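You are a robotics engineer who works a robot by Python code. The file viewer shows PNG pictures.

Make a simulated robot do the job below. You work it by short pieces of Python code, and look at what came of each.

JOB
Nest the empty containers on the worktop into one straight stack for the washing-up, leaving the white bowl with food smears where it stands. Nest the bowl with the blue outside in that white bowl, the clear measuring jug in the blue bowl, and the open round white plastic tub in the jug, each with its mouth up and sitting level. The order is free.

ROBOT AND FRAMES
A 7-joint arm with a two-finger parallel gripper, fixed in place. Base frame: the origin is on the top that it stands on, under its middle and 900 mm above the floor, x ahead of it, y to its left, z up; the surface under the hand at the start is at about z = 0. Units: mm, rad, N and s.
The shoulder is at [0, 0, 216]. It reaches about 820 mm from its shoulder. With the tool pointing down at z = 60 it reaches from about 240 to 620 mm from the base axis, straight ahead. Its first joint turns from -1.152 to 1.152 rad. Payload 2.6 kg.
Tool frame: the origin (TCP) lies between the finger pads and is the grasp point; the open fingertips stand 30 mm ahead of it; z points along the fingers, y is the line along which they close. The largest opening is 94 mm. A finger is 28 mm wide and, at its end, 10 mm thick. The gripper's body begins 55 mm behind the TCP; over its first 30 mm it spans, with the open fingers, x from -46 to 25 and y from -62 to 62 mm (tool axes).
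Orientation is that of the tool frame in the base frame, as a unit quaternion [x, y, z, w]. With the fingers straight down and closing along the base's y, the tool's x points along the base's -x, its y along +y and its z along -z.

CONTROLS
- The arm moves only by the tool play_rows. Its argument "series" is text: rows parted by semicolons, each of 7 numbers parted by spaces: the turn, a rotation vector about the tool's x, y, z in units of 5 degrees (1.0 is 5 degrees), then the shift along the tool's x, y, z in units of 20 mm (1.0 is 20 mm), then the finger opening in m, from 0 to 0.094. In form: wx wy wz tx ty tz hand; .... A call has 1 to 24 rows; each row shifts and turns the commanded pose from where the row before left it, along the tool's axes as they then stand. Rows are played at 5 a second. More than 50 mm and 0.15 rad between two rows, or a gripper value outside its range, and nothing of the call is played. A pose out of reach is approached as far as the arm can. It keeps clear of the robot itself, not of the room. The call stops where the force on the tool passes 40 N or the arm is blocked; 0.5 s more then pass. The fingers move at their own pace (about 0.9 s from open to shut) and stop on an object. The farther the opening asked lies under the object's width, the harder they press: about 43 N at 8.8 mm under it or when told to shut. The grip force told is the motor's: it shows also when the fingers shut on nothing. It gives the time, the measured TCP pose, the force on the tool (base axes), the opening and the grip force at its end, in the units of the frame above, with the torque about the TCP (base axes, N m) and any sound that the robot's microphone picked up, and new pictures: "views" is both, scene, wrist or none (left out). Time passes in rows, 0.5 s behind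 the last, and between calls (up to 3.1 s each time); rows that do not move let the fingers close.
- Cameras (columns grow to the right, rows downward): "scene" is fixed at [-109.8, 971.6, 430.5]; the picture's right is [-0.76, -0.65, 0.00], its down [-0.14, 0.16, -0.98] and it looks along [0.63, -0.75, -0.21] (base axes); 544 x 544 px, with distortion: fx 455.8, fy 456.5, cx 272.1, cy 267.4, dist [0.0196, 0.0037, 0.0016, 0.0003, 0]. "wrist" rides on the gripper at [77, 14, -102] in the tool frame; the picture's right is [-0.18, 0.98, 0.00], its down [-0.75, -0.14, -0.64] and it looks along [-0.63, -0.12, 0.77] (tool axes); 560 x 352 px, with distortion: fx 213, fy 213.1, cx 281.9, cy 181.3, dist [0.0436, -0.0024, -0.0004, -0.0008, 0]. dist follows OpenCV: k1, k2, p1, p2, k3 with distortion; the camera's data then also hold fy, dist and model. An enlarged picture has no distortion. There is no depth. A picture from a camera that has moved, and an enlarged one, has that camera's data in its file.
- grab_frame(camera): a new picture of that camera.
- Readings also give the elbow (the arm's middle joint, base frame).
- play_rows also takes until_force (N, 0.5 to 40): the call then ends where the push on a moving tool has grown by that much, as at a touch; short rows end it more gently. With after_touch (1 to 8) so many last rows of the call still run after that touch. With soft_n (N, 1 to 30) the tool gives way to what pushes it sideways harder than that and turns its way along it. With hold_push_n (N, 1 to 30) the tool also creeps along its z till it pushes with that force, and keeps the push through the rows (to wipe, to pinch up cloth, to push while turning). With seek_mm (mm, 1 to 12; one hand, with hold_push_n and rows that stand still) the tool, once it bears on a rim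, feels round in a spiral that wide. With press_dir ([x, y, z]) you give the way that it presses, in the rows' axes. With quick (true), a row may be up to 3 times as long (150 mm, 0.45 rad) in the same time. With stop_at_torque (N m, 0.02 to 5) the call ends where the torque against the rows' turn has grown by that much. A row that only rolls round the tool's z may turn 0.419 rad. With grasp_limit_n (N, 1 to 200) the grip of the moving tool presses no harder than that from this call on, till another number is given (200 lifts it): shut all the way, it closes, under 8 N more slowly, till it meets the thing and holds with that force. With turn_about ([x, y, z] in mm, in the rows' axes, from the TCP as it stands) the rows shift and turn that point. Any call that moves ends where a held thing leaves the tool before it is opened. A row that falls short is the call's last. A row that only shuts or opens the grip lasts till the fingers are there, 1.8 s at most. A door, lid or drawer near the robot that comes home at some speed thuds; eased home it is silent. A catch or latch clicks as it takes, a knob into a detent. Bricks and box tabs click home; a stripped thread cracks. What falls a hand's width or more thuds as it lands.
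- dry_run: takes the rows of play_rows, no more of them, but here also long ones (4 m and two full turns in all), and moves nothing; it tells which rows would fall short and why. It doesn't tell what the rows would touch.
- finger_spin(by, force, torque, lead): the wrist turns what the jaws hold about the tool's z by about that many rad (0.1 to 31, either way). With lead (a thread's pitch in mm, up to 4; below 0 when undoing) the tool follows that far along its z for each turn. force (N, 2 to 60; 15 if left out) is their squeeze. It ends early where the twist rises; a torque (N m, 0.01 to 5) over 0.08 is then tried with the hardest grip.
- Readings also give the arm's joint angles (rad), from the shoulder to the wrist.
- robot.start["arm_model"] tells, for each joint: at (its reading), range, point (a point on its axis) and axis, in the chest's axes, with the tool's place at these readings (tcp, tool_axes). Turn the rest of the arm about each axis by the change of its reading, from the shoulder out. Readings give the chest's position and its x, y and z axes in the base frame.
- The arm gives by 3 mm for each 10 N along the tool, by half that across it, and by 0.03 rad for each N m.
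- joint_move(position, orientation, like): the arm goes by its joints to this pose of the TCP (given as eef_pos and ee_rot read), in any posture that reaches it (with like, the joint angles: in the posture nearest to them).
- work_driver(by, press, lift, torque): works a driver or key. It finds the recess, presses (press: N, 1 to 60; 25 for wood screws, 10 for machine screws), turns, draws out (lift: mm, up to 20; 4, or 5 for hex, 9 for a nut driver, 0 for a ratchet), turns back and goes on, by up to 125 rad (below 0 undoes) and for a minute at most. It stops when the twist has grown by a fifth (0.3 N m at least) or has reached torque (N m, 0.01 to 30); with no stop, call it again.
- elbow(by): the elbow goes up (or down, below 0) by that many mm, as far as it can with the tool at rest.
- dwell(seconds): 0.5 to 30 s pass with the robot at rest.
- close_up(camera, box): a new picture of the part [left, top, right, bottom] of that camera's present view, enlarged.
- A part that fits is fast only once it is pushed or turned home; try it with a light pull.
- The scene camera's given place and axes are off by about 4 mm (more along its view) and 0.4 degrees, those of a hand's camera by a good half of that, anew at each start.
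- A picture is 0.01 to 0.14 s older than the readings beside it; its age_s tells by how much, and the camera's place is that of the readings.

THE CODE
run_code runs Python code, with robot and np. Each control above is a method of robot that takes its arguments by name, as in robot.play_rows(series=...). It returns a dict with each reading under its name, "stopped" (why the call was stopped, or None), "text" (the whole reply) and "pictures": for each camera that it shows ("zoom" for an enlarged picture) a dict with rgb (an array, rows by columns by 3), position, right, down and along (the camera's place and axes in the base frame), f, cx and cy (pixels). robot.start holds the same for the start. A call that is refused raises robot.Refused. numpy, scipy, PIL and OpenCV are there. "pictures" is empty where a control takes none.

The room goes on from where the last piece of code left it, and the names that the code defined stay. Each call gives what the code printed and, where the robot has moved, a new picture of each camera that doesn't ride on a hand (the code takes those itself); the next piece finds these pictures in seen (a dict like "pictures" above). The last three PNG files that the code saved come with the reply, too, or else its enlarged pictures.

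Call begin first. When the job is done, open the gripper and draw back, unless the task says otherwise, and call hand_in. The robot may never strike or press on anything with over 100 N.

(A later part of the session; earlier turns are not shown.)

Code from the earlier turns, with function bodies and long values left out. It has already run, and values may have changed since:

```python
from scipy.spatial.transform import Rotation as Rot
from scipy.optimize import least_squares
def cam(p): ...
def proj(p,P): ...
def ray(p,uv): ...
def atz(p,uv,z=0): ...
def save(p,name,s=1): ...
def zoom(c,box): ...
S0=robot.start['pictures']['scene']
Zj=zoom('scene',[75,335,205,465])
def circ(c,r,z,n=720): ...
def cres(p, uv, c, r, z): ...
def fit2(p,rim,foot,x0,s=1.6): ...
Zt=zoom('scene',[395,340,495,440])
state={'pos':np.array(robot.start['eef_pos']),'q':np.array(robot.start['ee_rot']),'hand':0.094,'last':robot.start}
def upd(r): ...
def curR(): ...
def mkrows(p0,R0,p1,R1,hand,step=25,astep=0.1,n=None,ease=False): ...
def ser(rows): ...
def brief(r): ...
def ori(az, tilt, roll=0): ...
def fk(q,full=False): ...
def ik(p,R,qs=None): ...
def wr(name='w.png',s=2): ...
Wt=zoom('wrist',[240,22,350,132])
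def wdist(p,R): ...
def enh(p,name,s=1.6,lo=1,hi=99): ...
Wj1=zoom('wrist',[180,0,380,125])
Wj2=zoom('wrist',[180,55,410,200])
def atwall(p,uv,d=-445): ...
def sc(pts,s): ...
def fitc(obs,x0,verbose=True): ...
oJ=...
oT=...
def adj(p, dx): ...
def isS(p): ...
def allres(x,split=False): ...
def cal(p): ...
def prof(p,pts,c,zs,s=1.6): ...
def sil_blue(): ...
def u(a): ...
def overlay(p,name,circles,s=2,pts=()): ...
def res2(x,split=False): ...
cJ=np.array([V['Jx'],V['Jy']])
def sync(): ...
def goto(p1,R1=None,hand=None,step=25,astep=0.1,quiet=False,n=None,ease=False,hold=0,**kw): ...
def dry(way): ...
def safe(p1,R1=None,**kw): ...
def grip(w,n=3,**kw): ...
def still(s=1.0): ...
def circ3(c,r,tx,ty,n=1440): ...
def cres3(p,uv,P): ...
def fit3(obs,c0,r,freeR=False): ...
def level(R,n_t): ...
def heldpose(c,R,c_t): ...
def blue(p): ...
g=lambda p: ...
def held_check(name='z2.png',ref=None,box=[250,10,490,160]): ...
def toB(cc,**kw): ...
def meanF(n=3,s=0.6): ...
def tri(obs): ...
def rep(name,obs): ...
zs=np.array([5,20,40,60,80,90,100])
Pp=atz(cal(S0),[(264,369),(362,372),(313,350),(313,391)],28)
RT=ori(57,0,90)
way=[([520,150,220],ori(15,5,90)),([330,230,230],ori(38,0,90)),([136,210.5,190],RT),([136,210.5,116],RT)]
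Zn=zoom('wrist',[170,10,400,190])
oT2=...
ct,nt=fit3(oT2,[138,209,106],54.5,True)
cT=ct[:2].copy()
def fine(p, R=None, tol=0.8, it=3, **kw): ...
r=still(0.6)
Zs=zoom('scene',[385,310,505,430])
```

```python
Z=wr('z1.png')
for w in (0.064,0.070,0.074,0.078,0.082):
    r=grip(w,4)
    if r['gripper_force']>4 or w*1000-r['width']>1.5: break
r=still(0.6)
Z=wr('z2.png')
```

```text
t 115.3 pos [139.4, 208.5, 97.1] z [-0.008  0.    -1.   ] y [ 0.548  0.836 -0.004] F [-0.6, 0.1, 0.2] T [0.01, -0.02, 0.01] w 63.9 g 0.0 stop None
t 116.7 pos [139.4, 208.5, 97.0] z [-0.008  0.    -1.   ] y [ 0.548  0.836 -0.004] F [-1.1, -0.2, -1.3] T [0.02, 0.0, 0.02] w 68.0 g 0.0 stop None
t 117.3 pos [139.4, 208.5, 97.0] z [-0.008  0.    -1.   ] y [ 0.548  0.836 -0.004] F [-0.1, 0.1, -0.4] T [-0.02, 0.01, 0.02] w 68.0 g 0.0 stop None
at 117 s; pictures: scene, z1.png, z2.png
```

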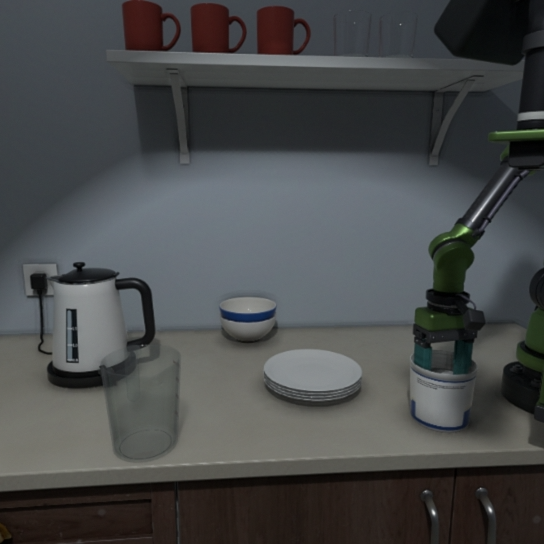

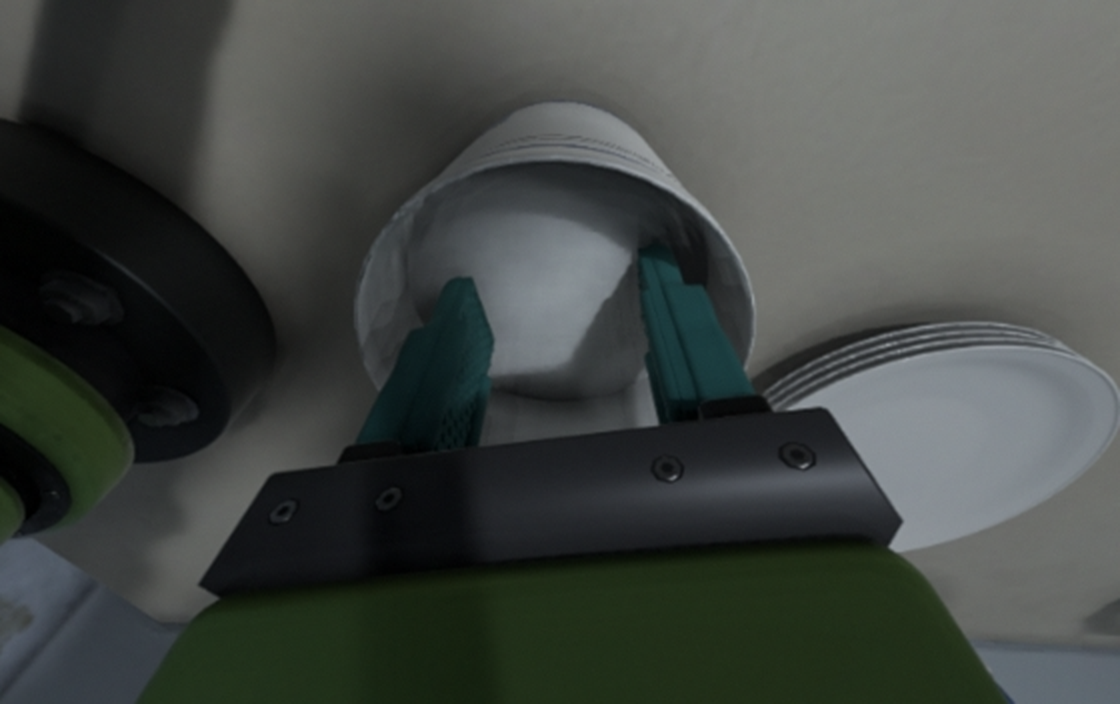

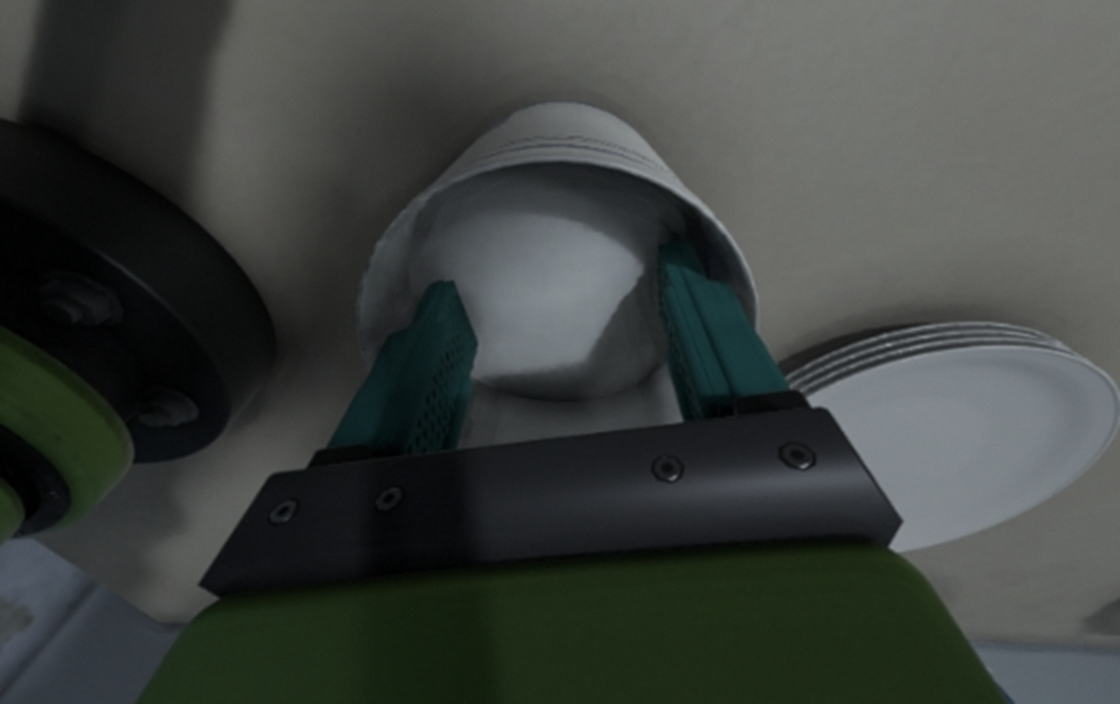

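```python
r=grip(0.0735,4)
F0,T0_=meanF(3,1.0)
Zref=zoom('wrist',[160,40,400,190])
r=goto(state['cp']+[0,0,10],step=2)
F1,T1=meanF(4,1.5)
print(state['last']['text'])
held_check('z1.png',box=[160,40,400,190])
Zs=zoom('scene',[385,320,505,440]); save(Zs,'z2.png',1.6)
```

```text
t 123.1 pos [139.4, 208.5, 97.0] z [-0.008  0.    -1.   ] y [ 0.548  0.836 -0.004] F [0.5, -0.1, -0.1] T [0.02, -0.01, 0.01] w 69.4 g 0.0 stop None
pos [139.4 208.5  97. ] F [-0.03 -0.13 -0.07] T [ 0.003 -0.023 -0.01 ] w 69.4
t 127.4 pos [136.7, 208.4, 107.3] z [-0.008  0.    -1.   ] y [ 0.548  0.836 -0.004] F [0.4, -0.4, -0.9] T [0.02, 0.02, 0.02] w 69.4 g 0.1 stop None
    err [-1.6  0.6  1.3] [ 0.02  0.47 -0.24]
pos [138.7 208.5 109.1] F [ 0.18 -0.1  -0.48] T [ 0.     0.018 -0.015] w 69.4
t: 133.4
eef_pos: [138.7, 208.5, 109.1]
ee_rot: [0.286, 0.958, -0.001, -0.004]
force: [0.1, -0.1, -1.2]
mean force: [0.16, -0.07, -0.36]
ft_torque: [0.0, 0.02, -0.02]
width: 69.4
gripper_force: 0.0
joint angles: [-0.82, 0.002, 0.159, 2.431, -0.209, 0.831, 1.335]
elbow: [15.2, 21.8, 526.5]
chest position: [0.5, -0.6, 215.3]
chest axes: [[1.0, 0.0, 0.0], [0.0, 1.0, 0.0], [0.0, 0.0, 1.0]]
at 133 s; pictures: scene, z1.png, z2.png
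```

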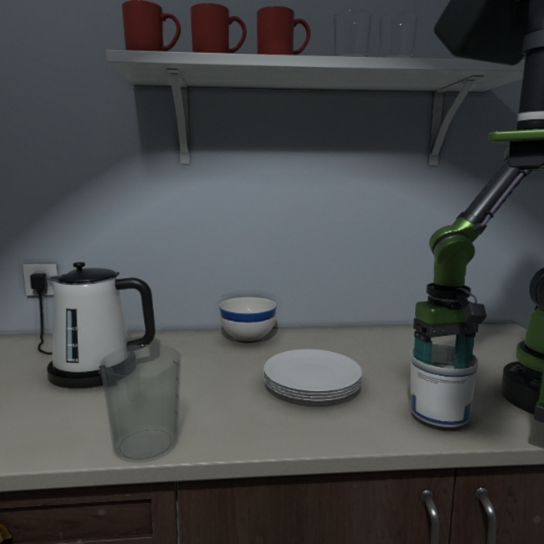

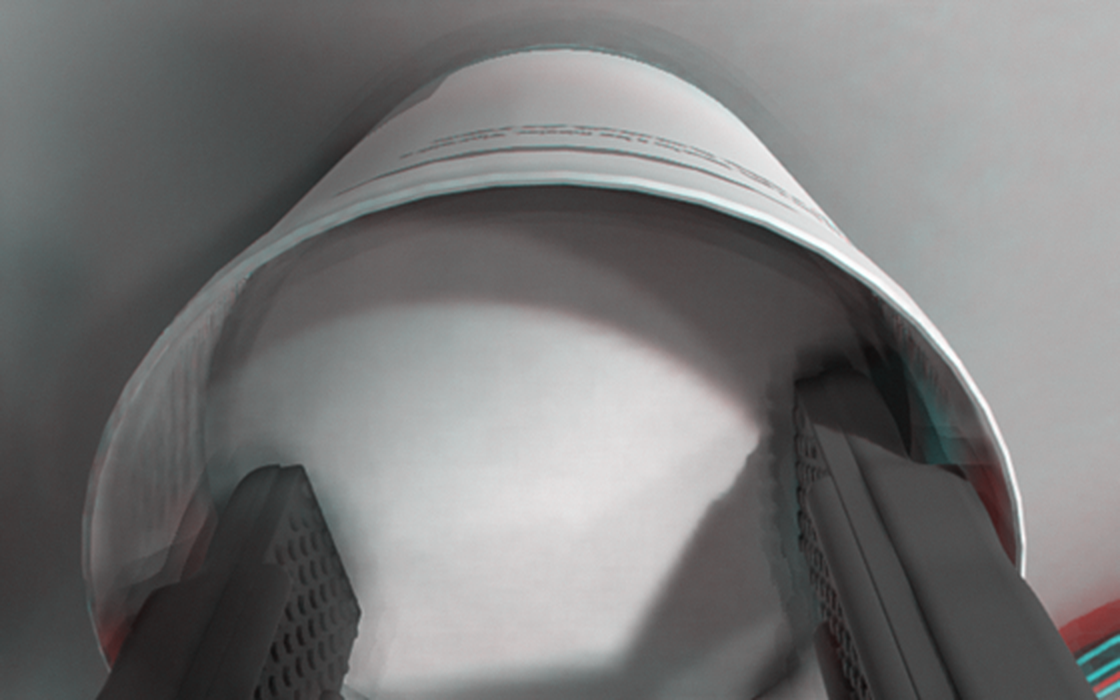

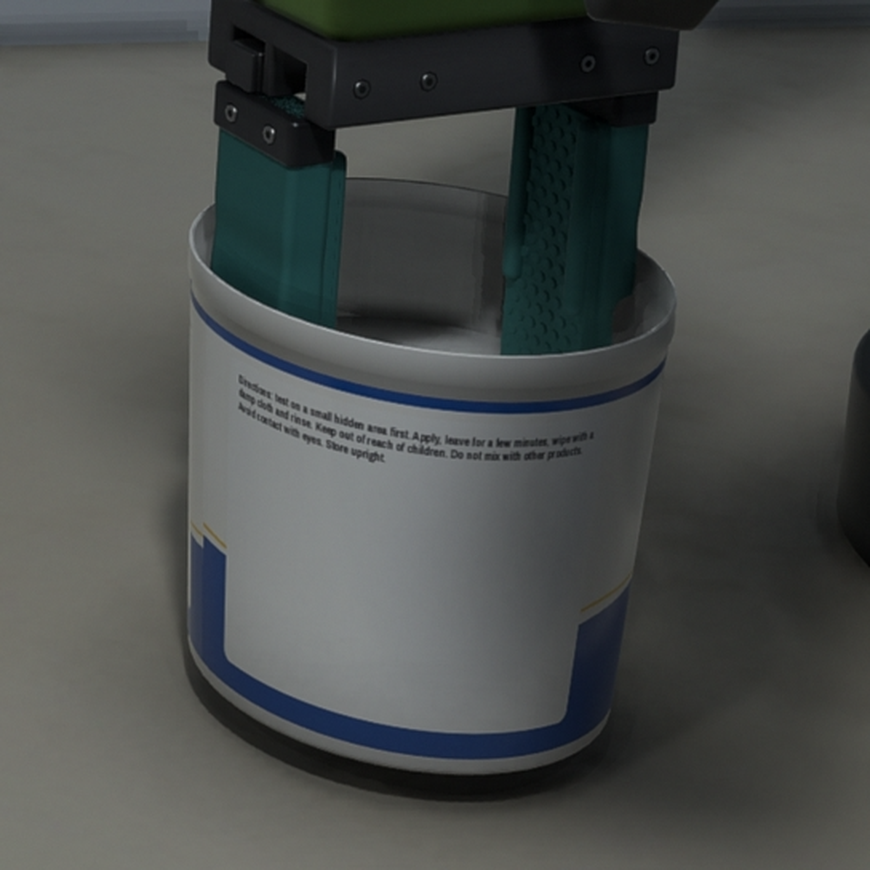

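```python
r=goto(state['cp']+[0,0,-14],step=1.5,until_force=2.0)
r=grip(0.055,4)
r=goto(state['cp']+[0,0,100],step=15)
sync()
# jug grasp candidates
def jugpose(c,ga,theta,side,depth_rim=18,zr=146,Rr=58.3,roll=0):
    # grasp point at azimuth ga on the rim; tool leans theta along the tangent (side=+1: ccw tangent)
    t=ga+90*side
    R=ori(t,theta,roll); z=R.as_matrix()[:,2]
    pad=np.r_[c,zr]+Rr*u(ga)+np.array([0,0,-depth_rim])   # point on the wall which the pad centre (12 mm behind the tip) covers
    return pad-18*z,R
for ga in (-75,-68,-62):
  for th in (42,46,50,55):
    p_,R_=jugpose(cJ,ga,th,1,12)
    print(ga,th,p_.round(),wdist(p_,R_),wdist(p_+[0,0,30],R_),wdist(p_-45*R_.as_matrix()[:,2],R_),ik(p_,R_,[-0.76,0.93,0.39,0.65,-0.69,1.16,-0.2]))
```

```text
t 135.6 pos [139.5, 209.4, 98.1] z [-0.008  0.    -1.   ] y [ 0.548  0.836 -0.004] F [0.1, -1.4, 0.1] T [0.0, -0.04, -0.02] w 69.4 g 0.0 stop stopped in row 9: the force on the tool changed by as much as was asked; the commanded pose now lies on the row's line, as far along as the tool got
    err [1.2 1.6 6.1] [ 0.02  0.47 -0.24]
t 136.9 pos [139.5, 209.4, 98.1] z [-0.008  0.    -1.   ] y [ 0.548  0.836 -0.004] F [-0.1, -0.3, 0.0] T [0.0, 0.0, -0.02] w 55.7 g 0.1 stop None
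t 138.8 pos [137.0, 207.0, 200.2] z [-0.008  0.002 -1.   ] y [ 0.548  0.836 -0.002] F [0.0, 1.2, 0.5] T [0.0, -0.03, 0.03] w 55.7 g 0.1 stop None
    err [-2.5 -2.4  2.1] [ 0.11 -0.03 -0.  ]
-75 42 [471. 539. 147.] 615.0 619.7 598.3 (array([-0.965,  1.194,  0.044,  0.49 , -0.92 ,  1.113,  0.642]), 0.0)
-75 46 [470. 539. 147.] 605.6 609.8 586.5 (array([-0.993,  1.131, -0.016,  0.647, -0.94 ,  0.974,  0.801]), 0.0)
-75 50 [470. 539. 146.] 596.8 600.5 575.6 (array([-1.031,  1.095, -0.084,  0.756, -0.977,  0.867,  0.951]), 0.01)
-75 55 [469. 538. 144.] 587.0 590.0 563.3 (array([-1.088,  1.073, -0.18 ,  0.857, -1.041,  0.759,  1.143]), 0.01)
-68 42 [479. 540. 147.] 610.2 614.9 590.7 (array([-0.92 ,  1.15 ,  0.088,  0.578, -0.862,  0.983,  0.559]), 0.0)
-68 46 [478. 540. 147.] 599.7 603.9 577.6 (array([-0.948,  1.093,  0.02 ,  0.722, -0.877,  0.837,  0.716]), 0.0)
-68 50 [477. 539. 146.] 590.0 593.7 565.4 (array([-0.993,  1.058, -0.069,  0.828, -0.898,  0.713,  0.872]), 0.01)
-68 55 [476. 539. 144.] 579.1 582.1 551.6 (array([-1.078,  1.04 , -0.229,  0.93 , -0.907,  0.57 ,  1.07 ]), 0.01)
-62 42 [485. 541. 147.] 608.3 613.0 586.9 (array([-0.876,  1.137,  0.14 ,  0.607, -0.813,  0.906,  0.449]), 0.0)
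-62 46 [484. 541. 147.] 597.1 601.4 572.9 (array([-0.901,  1.078,  0.068,  0.752, -0.818,  0.748,  0.605]), 0.0)
-62 50 [483. 541. 146.] 586.7 590.5 559.8 (array([-0.949,  1.04 , -0.038,  0.86 , -0.816,  0.606,  0.758]), 0.01)
-62 55 [482. 540. 144.] 575.0 578.1 544.9 (array([-1.065,  1.026, -0.265,  0.965, -0.726,  0.426,  0.922]), 0.01)
at 139 s; pictures: scene
```

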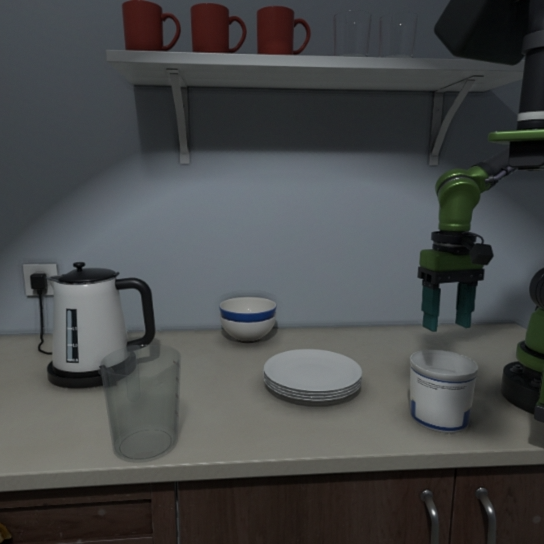

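```python
hz=-23.1
RJ=ori(hz+90,70,0); zj=RJ.as_matrix()[:,2]
bar=np.r_[cJ,90]+94.5*u(hz)
gJ=bar-17*zj
print(gJ,wdist(gJ,RJ),wdist(gJ+[0,0,60],RJ),ik(gJ,RJ,[-0.76,0.93,0.39,0.65,-0.69,1.16,-0.2]))
way=[([260,300,250],ori(50,10,45)),([420,400,240],ori(52,35,0)),(gJ-75*zj+[0,0,50],ori(62,60,0)),(gJ-70*zj,RJ),(gJ,RJ),(gJ+[0,0,60],RJ)]
print(dry(way)['text'])
q=None
for p_,R_ in way:
    q,e=ik(p_,R_,q); print(q,e,fk(q,True)[2][[3,5]].round().tolist())
```

```text
[548.54917328 546.74207105  95.81434244] 606.5 604.4 (array([-0.365,  1.56 ,  1.263,  0.634, -0.603,  0.296, -0.909]), 0.01)
every row is in reach
[-0.72   0.106  0.148  1.795 -0.365  1.257  0.437] 0.0 [[43.0, 42.0, 521.0], [238.0, 273.0, 447.0]]
[-0.461  0.493  0.379  1.436 -0.33   0.742 -0.271] 0.0 [[148.0, 84.0, 476.0], [349.0, 310.0, 404.0]]
[-0.257  1.029  0.769  1.141 -0.332  0.218 -0.502] 0.0 [[262.0, 88.0, 358.0], [439.0, 329.0, 271.0]]
[-0.095  1.34   1.105  1.166 -0.485  0.048 -0.705] 0.0 [[301.0, 53.0, 274.0], [449.0, 313.0, 188.0]]
[-0.369  1.548  1.226  0.634 -0.524  0.29  -0.95 ] 0.0 [[280.0, 136.0, 213.0], [475.0, 374.0, 165.0]]
[-0.367  1.414  1.145  0.663 -0.522  0.339 -0.833] 0.0 [[279.0, 134.0, 252.0], [475.0, 374.0, 224.0]]
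at 139 s; pictures: scene
```

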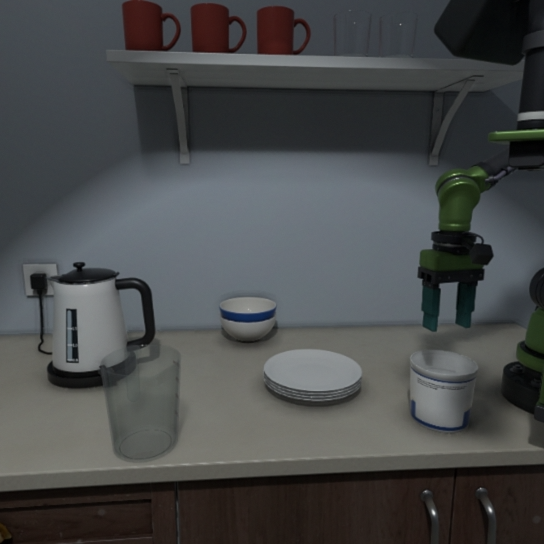

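```python
def js(): print('   q',state['last']['joint angles'],'elbow',state['last']['elbow'])
for p_,R_ in way[:3]:
    r=safe(p_,R_,hand=0.034,step=22,astep=0.08); js(); assert not r['stopped']
Z=wr()
```

```text
t 141.1 pos [259.3, 301.6, 246.1] z [ 0.111  0.133 -0.985] y [-0.101  0.987  0.122] F [0.1, 0.6, 0.8] T [0.0, -0.04, 0.01] w 34.1 g 0.1 stop None
    err [-0.7  1.6 -3.9] [-0.05 -0.04  0.4 ]
   q [-0.759, 0.115, 0.105, 1.798, -0.354, 1.243, 0.431] elbow [45.4, 46.0, 519.6]
t 143.9 pos [420.5, 401.1, 239.0] z [ 0.354  0.453 -0.818] y [-0.79   0.614 -0.001] F [-0.4, -0.4, -0.6] T [-0.01, -0.02, 0.03] w 34.1 g 0.0 stop None
    err [ 0.5  1.1 -1. ] [ 0.04 -0.11  0.14]
   q [-0.543, 0.487, 0.265, 1.435, -0.232, 0.73, -0.333] elbow [142.2, 95.0, 475.6]
t 145.7 pos [521.6, 483.8, 170.5] z [ 0.405  0.763 -0.503] y [-0.884  0.468  0.   ] F [-0.4, 0.2, 1.0] T [0.01, 0.01, 0.01] w 34.1 g 0.0 stop None
    err [ 0.7  1.9 -1. ] [-0.19  0.11  0.07]
   q [-0.286, 1.016, 0.702, 1.127, -0.096, 0.222, -0.696] elbow [256.4, 95.0, 358.7]
at 146 s; pictures: scene, w.png
```

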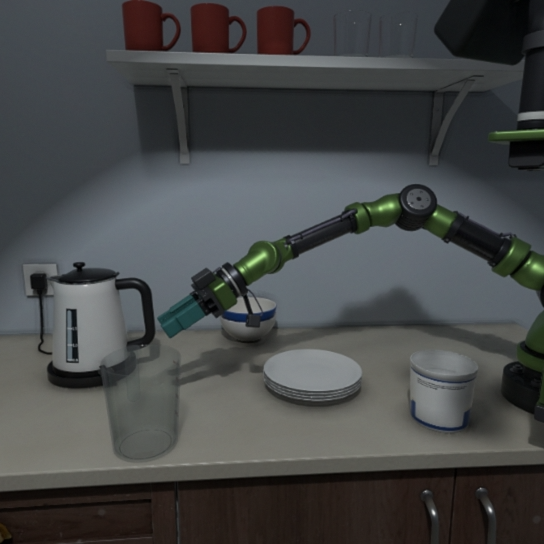

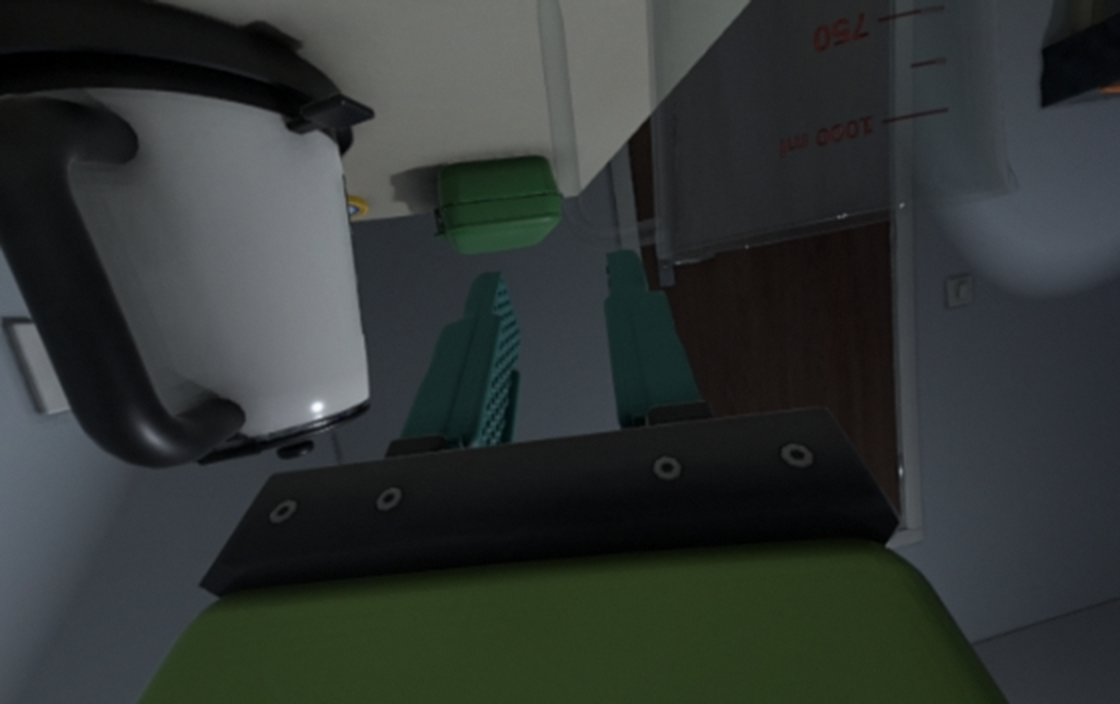

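```python
r=safe(gJ-50*zj,RJ,step=10,astep=0.04,until_force=4); js()
fine(gJ-50*zj)
r=still(0.6)
Zh=zoom('wrist',[200,0,440,180]); 
pts=[np.r_[cJ,z]+94.5*u(hz) for z in (50,70,90,110)]
a=Zh['rgb'].astype(float); l,h=np.percentile(a,[1,99]); Zh2=dict(Zh); Zh2['rgb']=np.clip((a-l)/(h-l)*255,0,255).astype(np.uint8)
overlay(Zh2,'z1.png',[(cJ,59,145.8)],2,pts)
Zs=zoom('scene',[90,310,250,470]); overlay(Zs,'z2.png',[(cJ,59,145.8)],1.6,pts)
```

```text
t 148.6 pos [530.6, 504.1, 111.1] z [ 0.366  0.863 -0.348] y [-0.921  0.389 -0.005] F [-0.7, -0.1, 0.2] T [-0.02, -0.01, -0.03] w 34.1 g 0.0 stop None
    err [ 0.5  0.6 -1.8] [-0.42 -0.14  0.24]
   q [-0.171, 1.381, 1.087, 1.035, -0.241, 0.106, -0.986] elbow [297.6, 74.5, 261.1]
fine err [-0.   0.1 -0.1] [-0.48 -0.18  0.31]
t 149.6 pos [530.1, 503.6, 112.6] z [ 0.365  0.864 -0.347] y [-0.922  0.388 -0.004] F [0.4, 0.1, -0.9] T [0.03, -0.01, 0.04] w 34.1 g 0.1 stop None
at 150 s; pictures: scene, z1.png, z2.png
```

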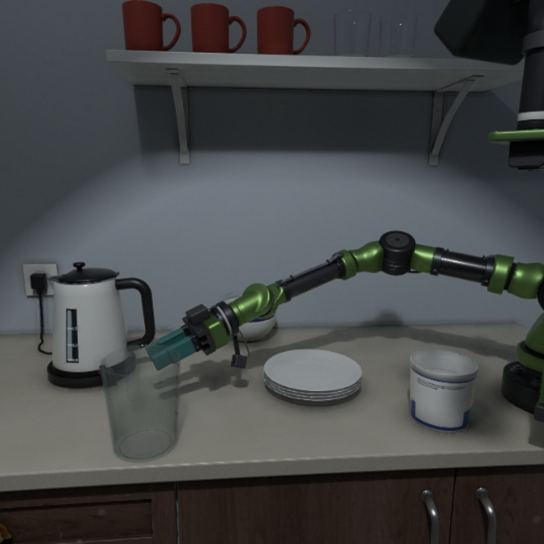

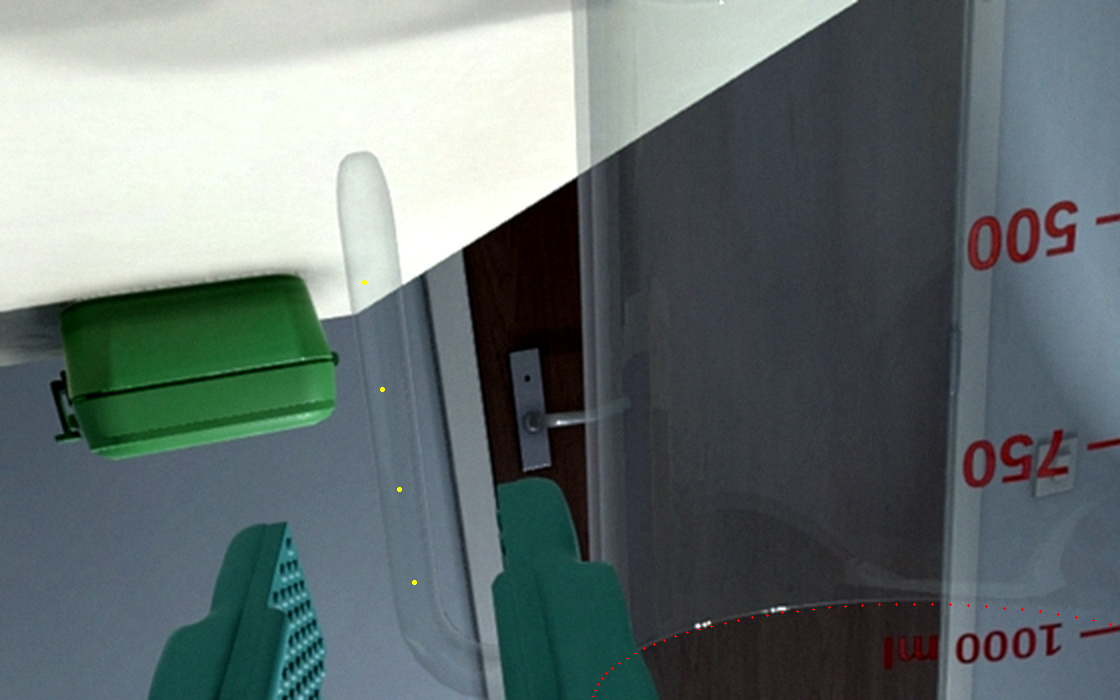

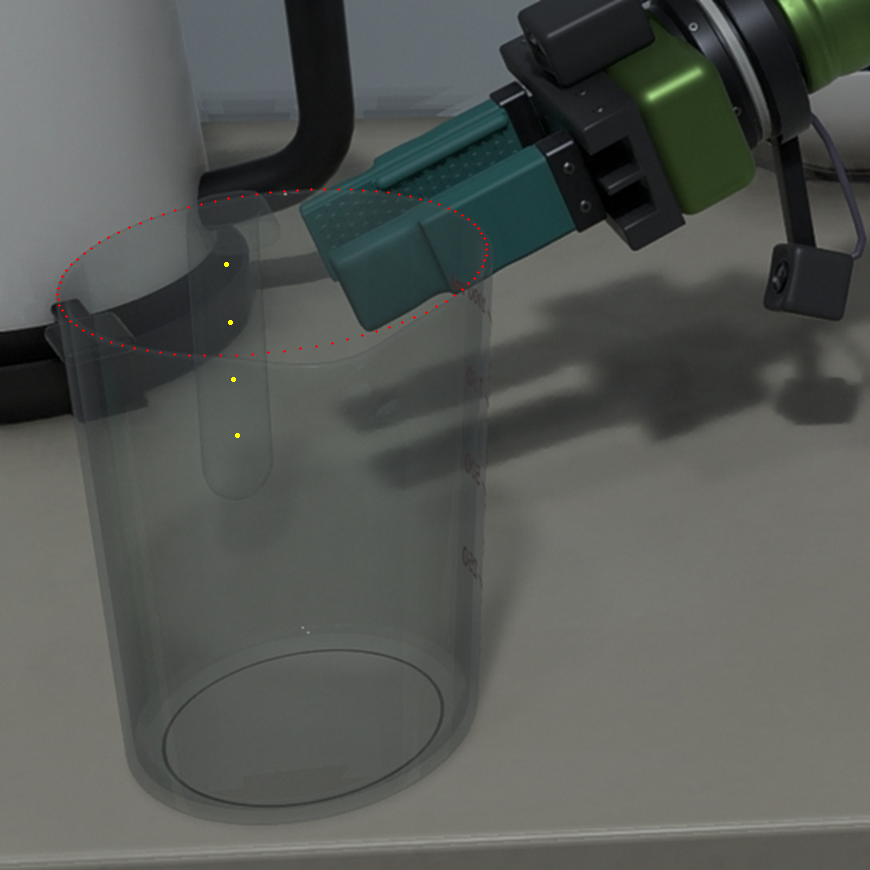

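```python
bar=np.r_[cJ,90]+93.2*u(hz); gJ=bar-17*zj
bias=state['pos']-state['cp']
r=safe(gJ-bias,RJ,step=4,until_force=2.0,hold=1); js()
if not r['stopped']: fine(gJ,it=2)
r=still(0.6)
Zh=zoom('wrist',[200,30,400,200]); enh(Zh,'z1.png',2)
Zs=zoom('scene',[90,330,220,460]); overlay(Zs,'z2.png',[(cJ,59,145.8)],1.6)
```

```text
t 152.6 pos [547.1, 548.0, 95.3] z [ 0.363  0.864 -0.349] y [-0.923  0.386 -0.004] F [-0.1, 0.6, -0.1] T [0.0, -0.02, 0.0] w 34.1 g 0.0 stop None
    err [ 0.2  1.4 -2.6] [-0.45 -0.05  0.4 ]
   q [-0.384, 1.515, 1.117, 0.635, -0.291, 0.283, -1.08] elbow [277.4, 139.1, 223.2]
fine err [-0.7  1.1 -1.3] [-0.23 -0.09  0.4 ]
t 154.4 pos [547.0, 548.2, 94.5] z [ 0.366  0.863 -0.348] y [-0.921  0.389 -0.005] F [-0.8, 0.5, 0.0] T [-0.01, 0.01, 0.03] w 34.1 g 0.0 stop None
at 154 s; pictures: scene, z1.png, z2.png
```

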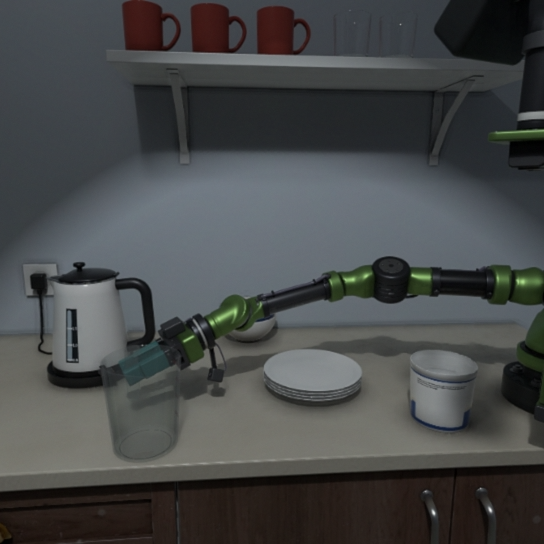

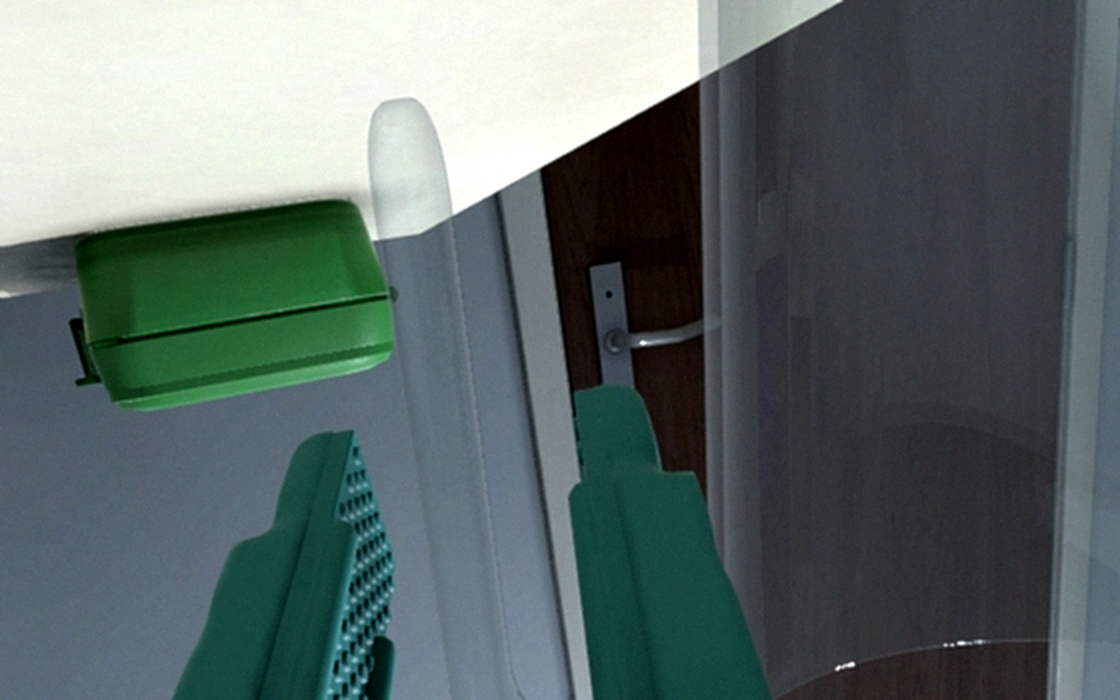

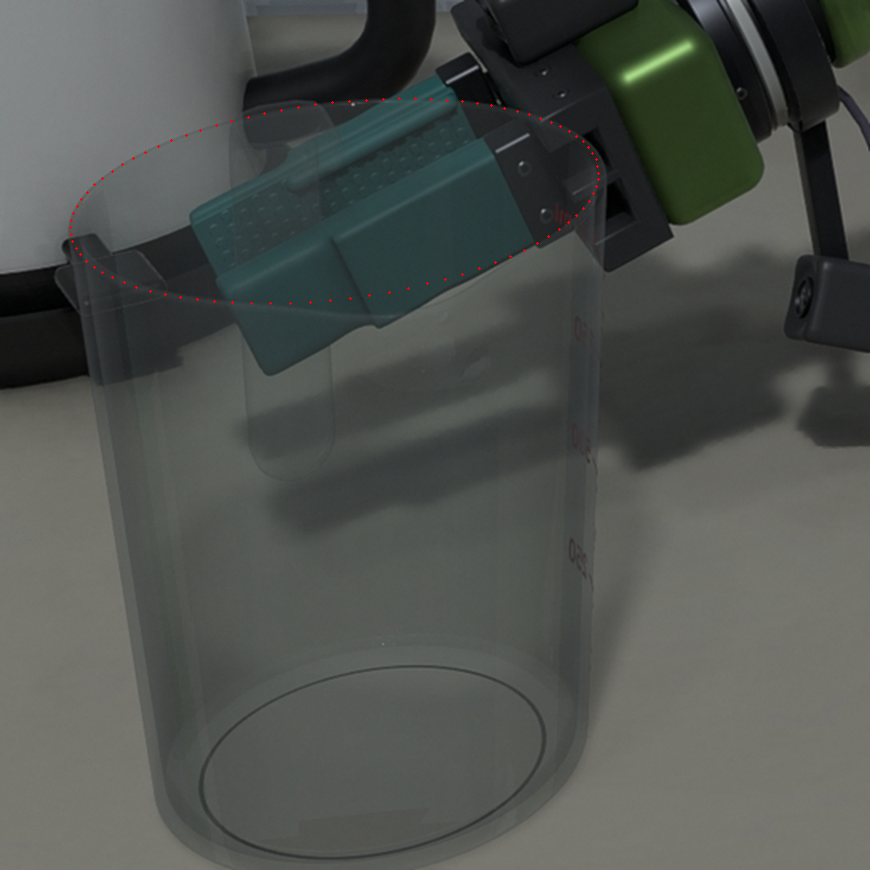

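```python
RJ=ori(hz+90,80,0); zj=RJ.as_matrix()[:,2]
bar=np.r_[cJ,96]+93.2*u(hz); gJ=bar-20*zj
print(wdist(gJ,RJ))
bias=state['pos']-state['cp']
r=safe(gJ-bias,RJ,n=10,until_force=2.0,hold=1); js(); assert not r['stopped']
fine(gJ,it=2)
r=grip(0.018,3)
r=grip(0.0,4)
F,T=meanF(2)
pJ0=state['pos'].copy(); RJ0=curR()
Zref=zoom('wrist',[200,0,520,200])
Zs=zoom('scene',[90,330,220,460]); overlay(Zs,'z3.png',[(cJ,59,145.8)],1.6)
r=goto(state['cp']+[0,0,12],step=2,hold=1)
F,T=meanF(3,1.5)
held_check('z1.png',box=[200,0,520,200])
Zs=zoom('scene',[85,325,225,465]); d=state['pos']-pJ0; overlay(Zs,'z2.png',[(cJ+d[:2],59,145.8+d[2]),(cJ+d[:2],40,d[2])],1.6)
```

```text
598.1
t 156.8 pos [548.9, 543.1, 100.3] z [ 0.383  0.907 -0.176] y [-0.921  0.389  0.   ] F [-0.4, -0.3, -0.2] T [-0.02, -0.01, 0.0] w 34.1 g 0.0 stop None
    err [ 2.2  0.7 -1.9] [-0.11  0.05  0.23]
   q [-0.291, 1.682, 1.489, 0.721, -0.325, 0.178, -1.374] elbow [285.8, 115.6, 178.1]
fine err [ 0.5  0.2 -2. ] [-0.11  0.05  0.23]
t 159.0 pos [546.3, 544.0, 97.5] z [ 0.383  0.907 -0.176] y [-0.921  0.389  0.   ] F [0.0, 0.0, -0.1] T [0.0, -0.02, -0.01] w 18.3 g 0.1 stop None
t 160.4 pos [545.0, 544.4, 99.9] z [ 0.378  0.909 -0.175] y [-0.922  0.387  0.02 ] F [-0.7, 1.1, 3.2] T [0.24, 0.48, 0.0] w 9.1 g 43.1 stop None
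pos [545.  544.4 100. ] F [-0.85  0.25  3.  ] T [ 0.23  0.48 -0.03] w 9.1
t 163.3 pos [545.4, 544.8, 110.5] z [ 0.385  0.906 -0.177] y [-0.921  0.39  -0.004] F [0.3, 1.0, -1.5] T [-0.1, -0.16, -0.01] w 9.0 g 43.6 stop None
    err [ 1.2  1.9 -2.3] [-0.27 -0.16  0.14]
pos [545.3 544.9 110.3] F [ 0.1  -0.43 -1.63] T [-0.07  -0.16   0.003] w 9.0
at 168 s; pictures: scene, z3.png, z1.png, z2.png
```

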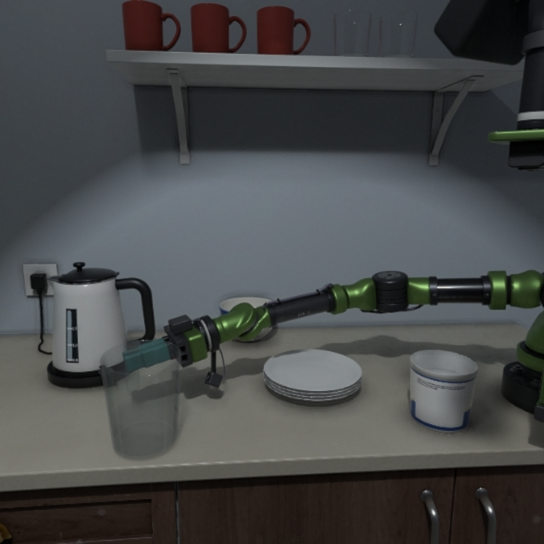

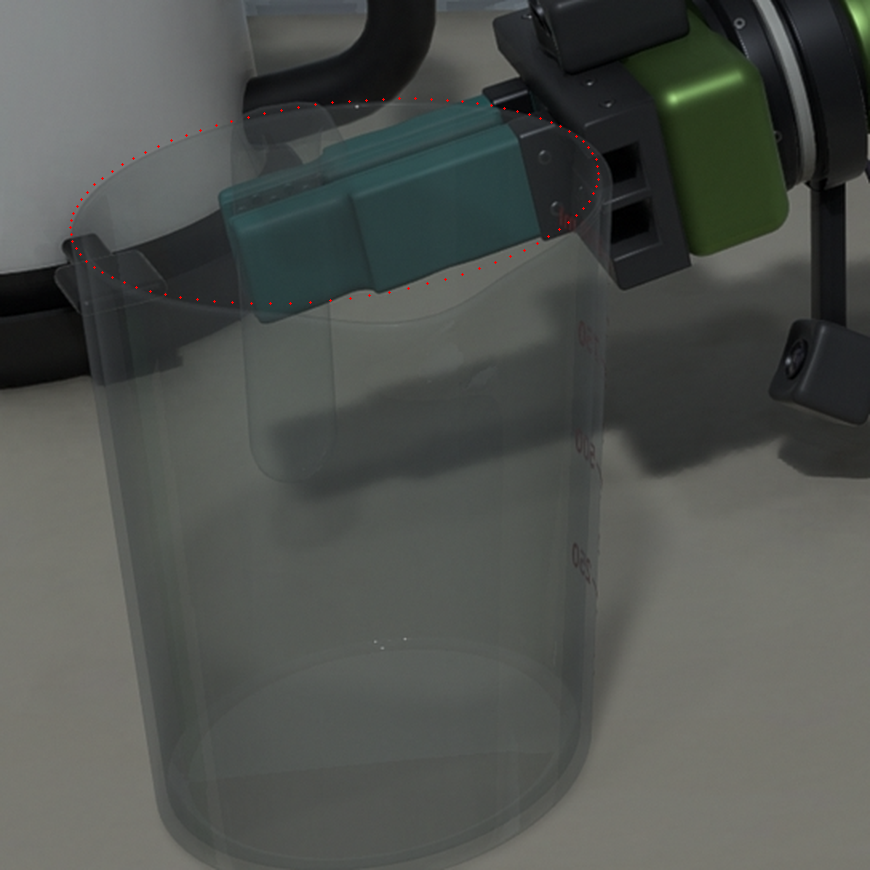

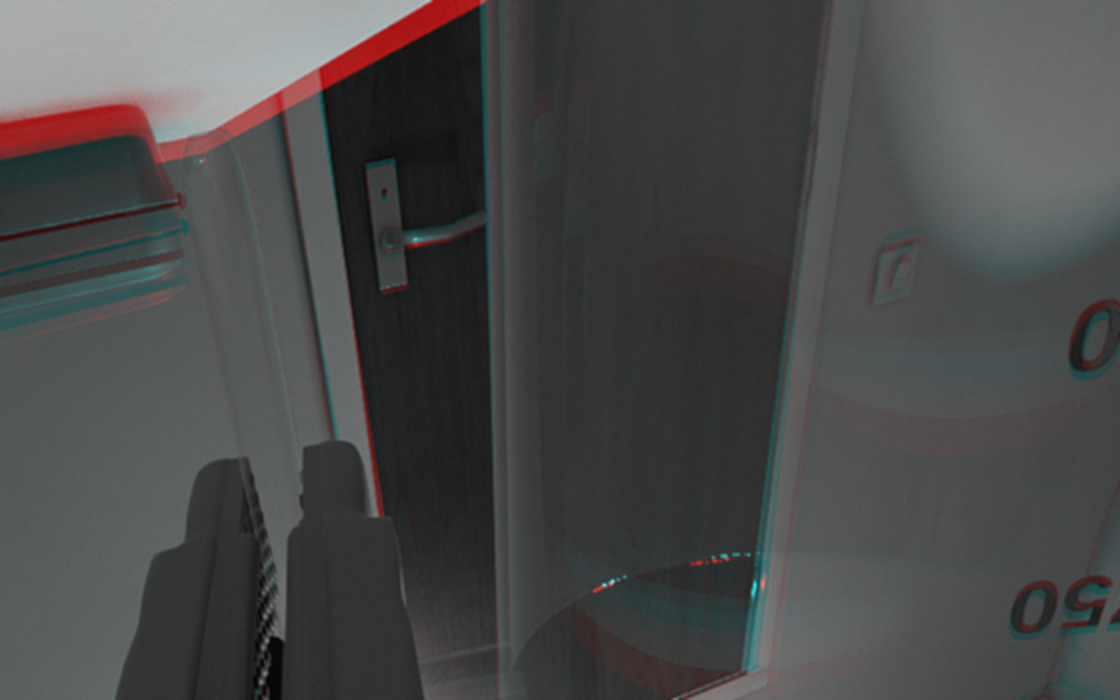

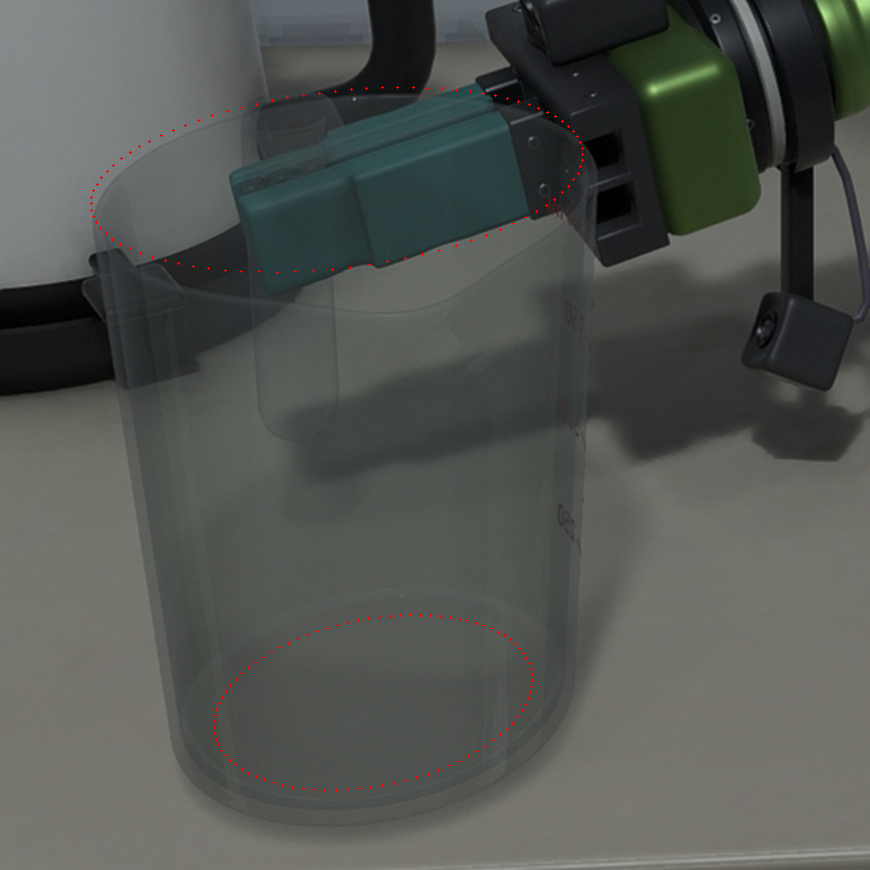

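```python
def fitbody(obs,c0):
    # obs: (pic, uv, radius, height); pose = base centre + tilt
    def f(x):
        R=Rot.from_rotvec([x[3]/100,x[4]/100,0]); out=[]
        for p,uv,r_,h in obs:
            out.append(cres3(cal(p),uv,R.apply(circ([0,0],r_,h,1440))+x[:3]))
        return np.concatenate(out)
    o=least_squares(f,np.r_[c0,0.1,0.1],loss='soft_l1',f_scale=0.7); x=o.x
    n=Rot.from_rotvec([x[3]/100,x[4]/100,0]).apply([0,0,1])
    print('base',x[:3].round(1),'normal',n.round(3),'tilt',np.degrees(np.arccos(n[2])).round(2),'rms',np.sqrt((o.fun**2).mean()).round(2))
    return x[:3],n
Zn=zoom('wrist',[200,0,520,200])
# reference: the same fit on the standing jug
_=fitbody([(Zj,oJ[0][1],59,145.8),(Zj,sc([(255,775),(300,828),(420,849),(560,820),(660,750),(687,700)],1.6),50.5,2),(Wj1,oJ[1][1],59,145.8)],np.r_[cJ,0])
c,n=fitbody([(Zs,sc([(95,222),(130,165),(230,115),(355,97),(130,270),(200,296),(595,175)],1.6),59,145.8),(Zs,sc([(172,745),(230,808),(330,826),(450,805),(540,755),(574,700)],1.6),50.5,2),(Zn,sc([(520,650),(600,588),(680,563),(750,553)],2),59,145.8)],np.r_[cJ,8])
cJ_t=curR().inv().apply(c-state['pos']); nJ_t=curR().inv().apply(n); print(cJ_t,nJ_t)
S=np.array([490,62.])
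for a in (-10,-20,-30,-40):
    R_=level(ori(a,80,0),nJ_t); p_=heldpose(np.r_[S,0],R_,cJ_t)
    q,e=ik(p_,R_); camp=p_+R_.apply([77,14,-102]); print(a,p_.round(),'cam',camp.round(),np.linalg.norm(camp[:2]-[388,243]).round(),q,e,fk(q,True)[2][[3,5]].round().tolist())
```

```text
base [ 4.681e+02  5.991e+02 -4.000e-01] normal [-0.002 -0.002  1.   ] tilt 0.17 rms 0.43
base [466.1 599.8   8.9] normal [-0.04   0.018  0.999] tilt 2.52 rms 0.47
[95.91877426 94.77540798 37.18856274] [-0.98363704  0.03948342 -0.17578176]
-10 [453. -32.  97.] cam [344.   4.  40.] 243.0 [ 1.117  1.401  1.163  2.417  0.445 -1.694 -0.639] 0.01 [[158.0, -266.0, 257.0], [259.0, 1.0, 132.0]]
-20 [438. -24.  97.] cam [336.  30.  40.] 219.0 [ 1.117  1.877  1.34   2.428  0.502 -2.08  -0.892] 0.01 [[154.0, -253.0, 116.0], [252.0, 42.0, 132.0]]
-30 [424. -14.  97.] cam [333.  57.  40.] 193.0 [-0.028  0.706  0.302  2.393  1.355 -1.793  0.415] 0.01 [[222.0, 14.0, 434.0], [252.0, 84.0, 132.0]]
-40 [411.  -1.  97.] cam [335.  85.  40.] 167.0 [-0.414  0.694  0.038  2.316  1.645 -1.627  0.394] 0.01 [[201.0, 89.0, 436.0], [260.0, 125.0, 132.0]]
at 168 s; pictures: 253_zoom.png
```

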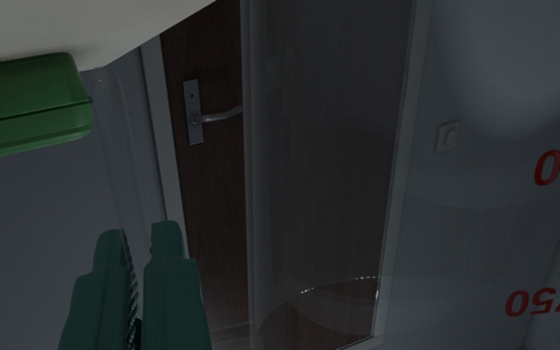

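```python
def jp(c,a):
    R_=level(ori(a,80,0),nJ_t); return heldpose(c,R_,cJ_t),R_
S=np.array([502,70.])
way=[jp([466,599,45],67),jp([470,520,65],55),jp([480,400,70],35),jp([485,280,70],12),jp([488,170,70],-10),jp(np.r_[S,60],-25),jp(np.r_[S,0],-25)]
print(dry(way)['text'])
for p_,R_ in way[:2]:
    r=safe(p_,R_,n=16,ease=True); js(); assert not r['stopped']
held_check('z1.png',ref=Zn,box=[200,0,520,200])
q=None
for p_,R_ in way[2:]:
    for k in range(1): q,e=ik(p_,R_,q)
    print(q,e,fk(q,True)[2][[3,5]].round().tolist())
```

```text
every row is in reach
t 171.4 pos [550.7, 544.3, 139.7] z [ 0.375  0.909 -0.181] y [-0.921  0.388  0.038] F [0.4, -0.5, -1.1] T [-0.08, -0.11, 0.02] w 9.0 g 42.9 stop None
    err [ 1.6  2.  -2.4] [-0.33  0.04  0.17]
   q [-0.286, 1.571, 1.388, 0.74, -0.272, 0.194, -1.244] elbow [290.1, 114.3, 208.5]
t 174.8 pos [539.5, 448.3, 159.6] z [ 0.558  0.811 -0.175] y [-0.819  0.573  0.042] F [0.0, 0.3, -1.5] T [-0.08, -0.11, 0.03] w 9.0 g 43.3 stop None
    err [-0.   1.1 -2.5] [0.13 0.11 0.03]
   q [0.045, 1.346, 1.218, 1.37, 0.014, -0.333, -1.007] elbow [306.1, 11.7, 274.1]
[ 0.377  1.199  1.24   1.887  0.338 -0.898 -0.883] 0.0 [[282.0, -84.0, 320.0], [360.0, 194.0, 202.0]]
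[ 0.601  1.14   1.291  2.224  0.668 -1.48  -0.662] 0.0 [[251.0, -140.0, 338.0], [294.0, 137.0, 202.0]]
[ 0.708  1.074  1.296  2.389  1.059 -1.974 -0.327] 0.0 [[228.0, -160.0, 356.0], [257.0, 109.0, 202.0]]
[ 0.825  1.048  1.241  2.411  1.21  -2.134 -0.148] 0.0 [[205.0, -183.0, 362.0], [263.0, 71.0, 192.0]]
[ 0.741  1.211  1.06   2.37   1.117 -2.269 -0.016] 0.0 [[234.0, -182.0, 312.0], [263.0, 71.0, 132.0]]
at 175 s; pictures: scene, z1.png
```

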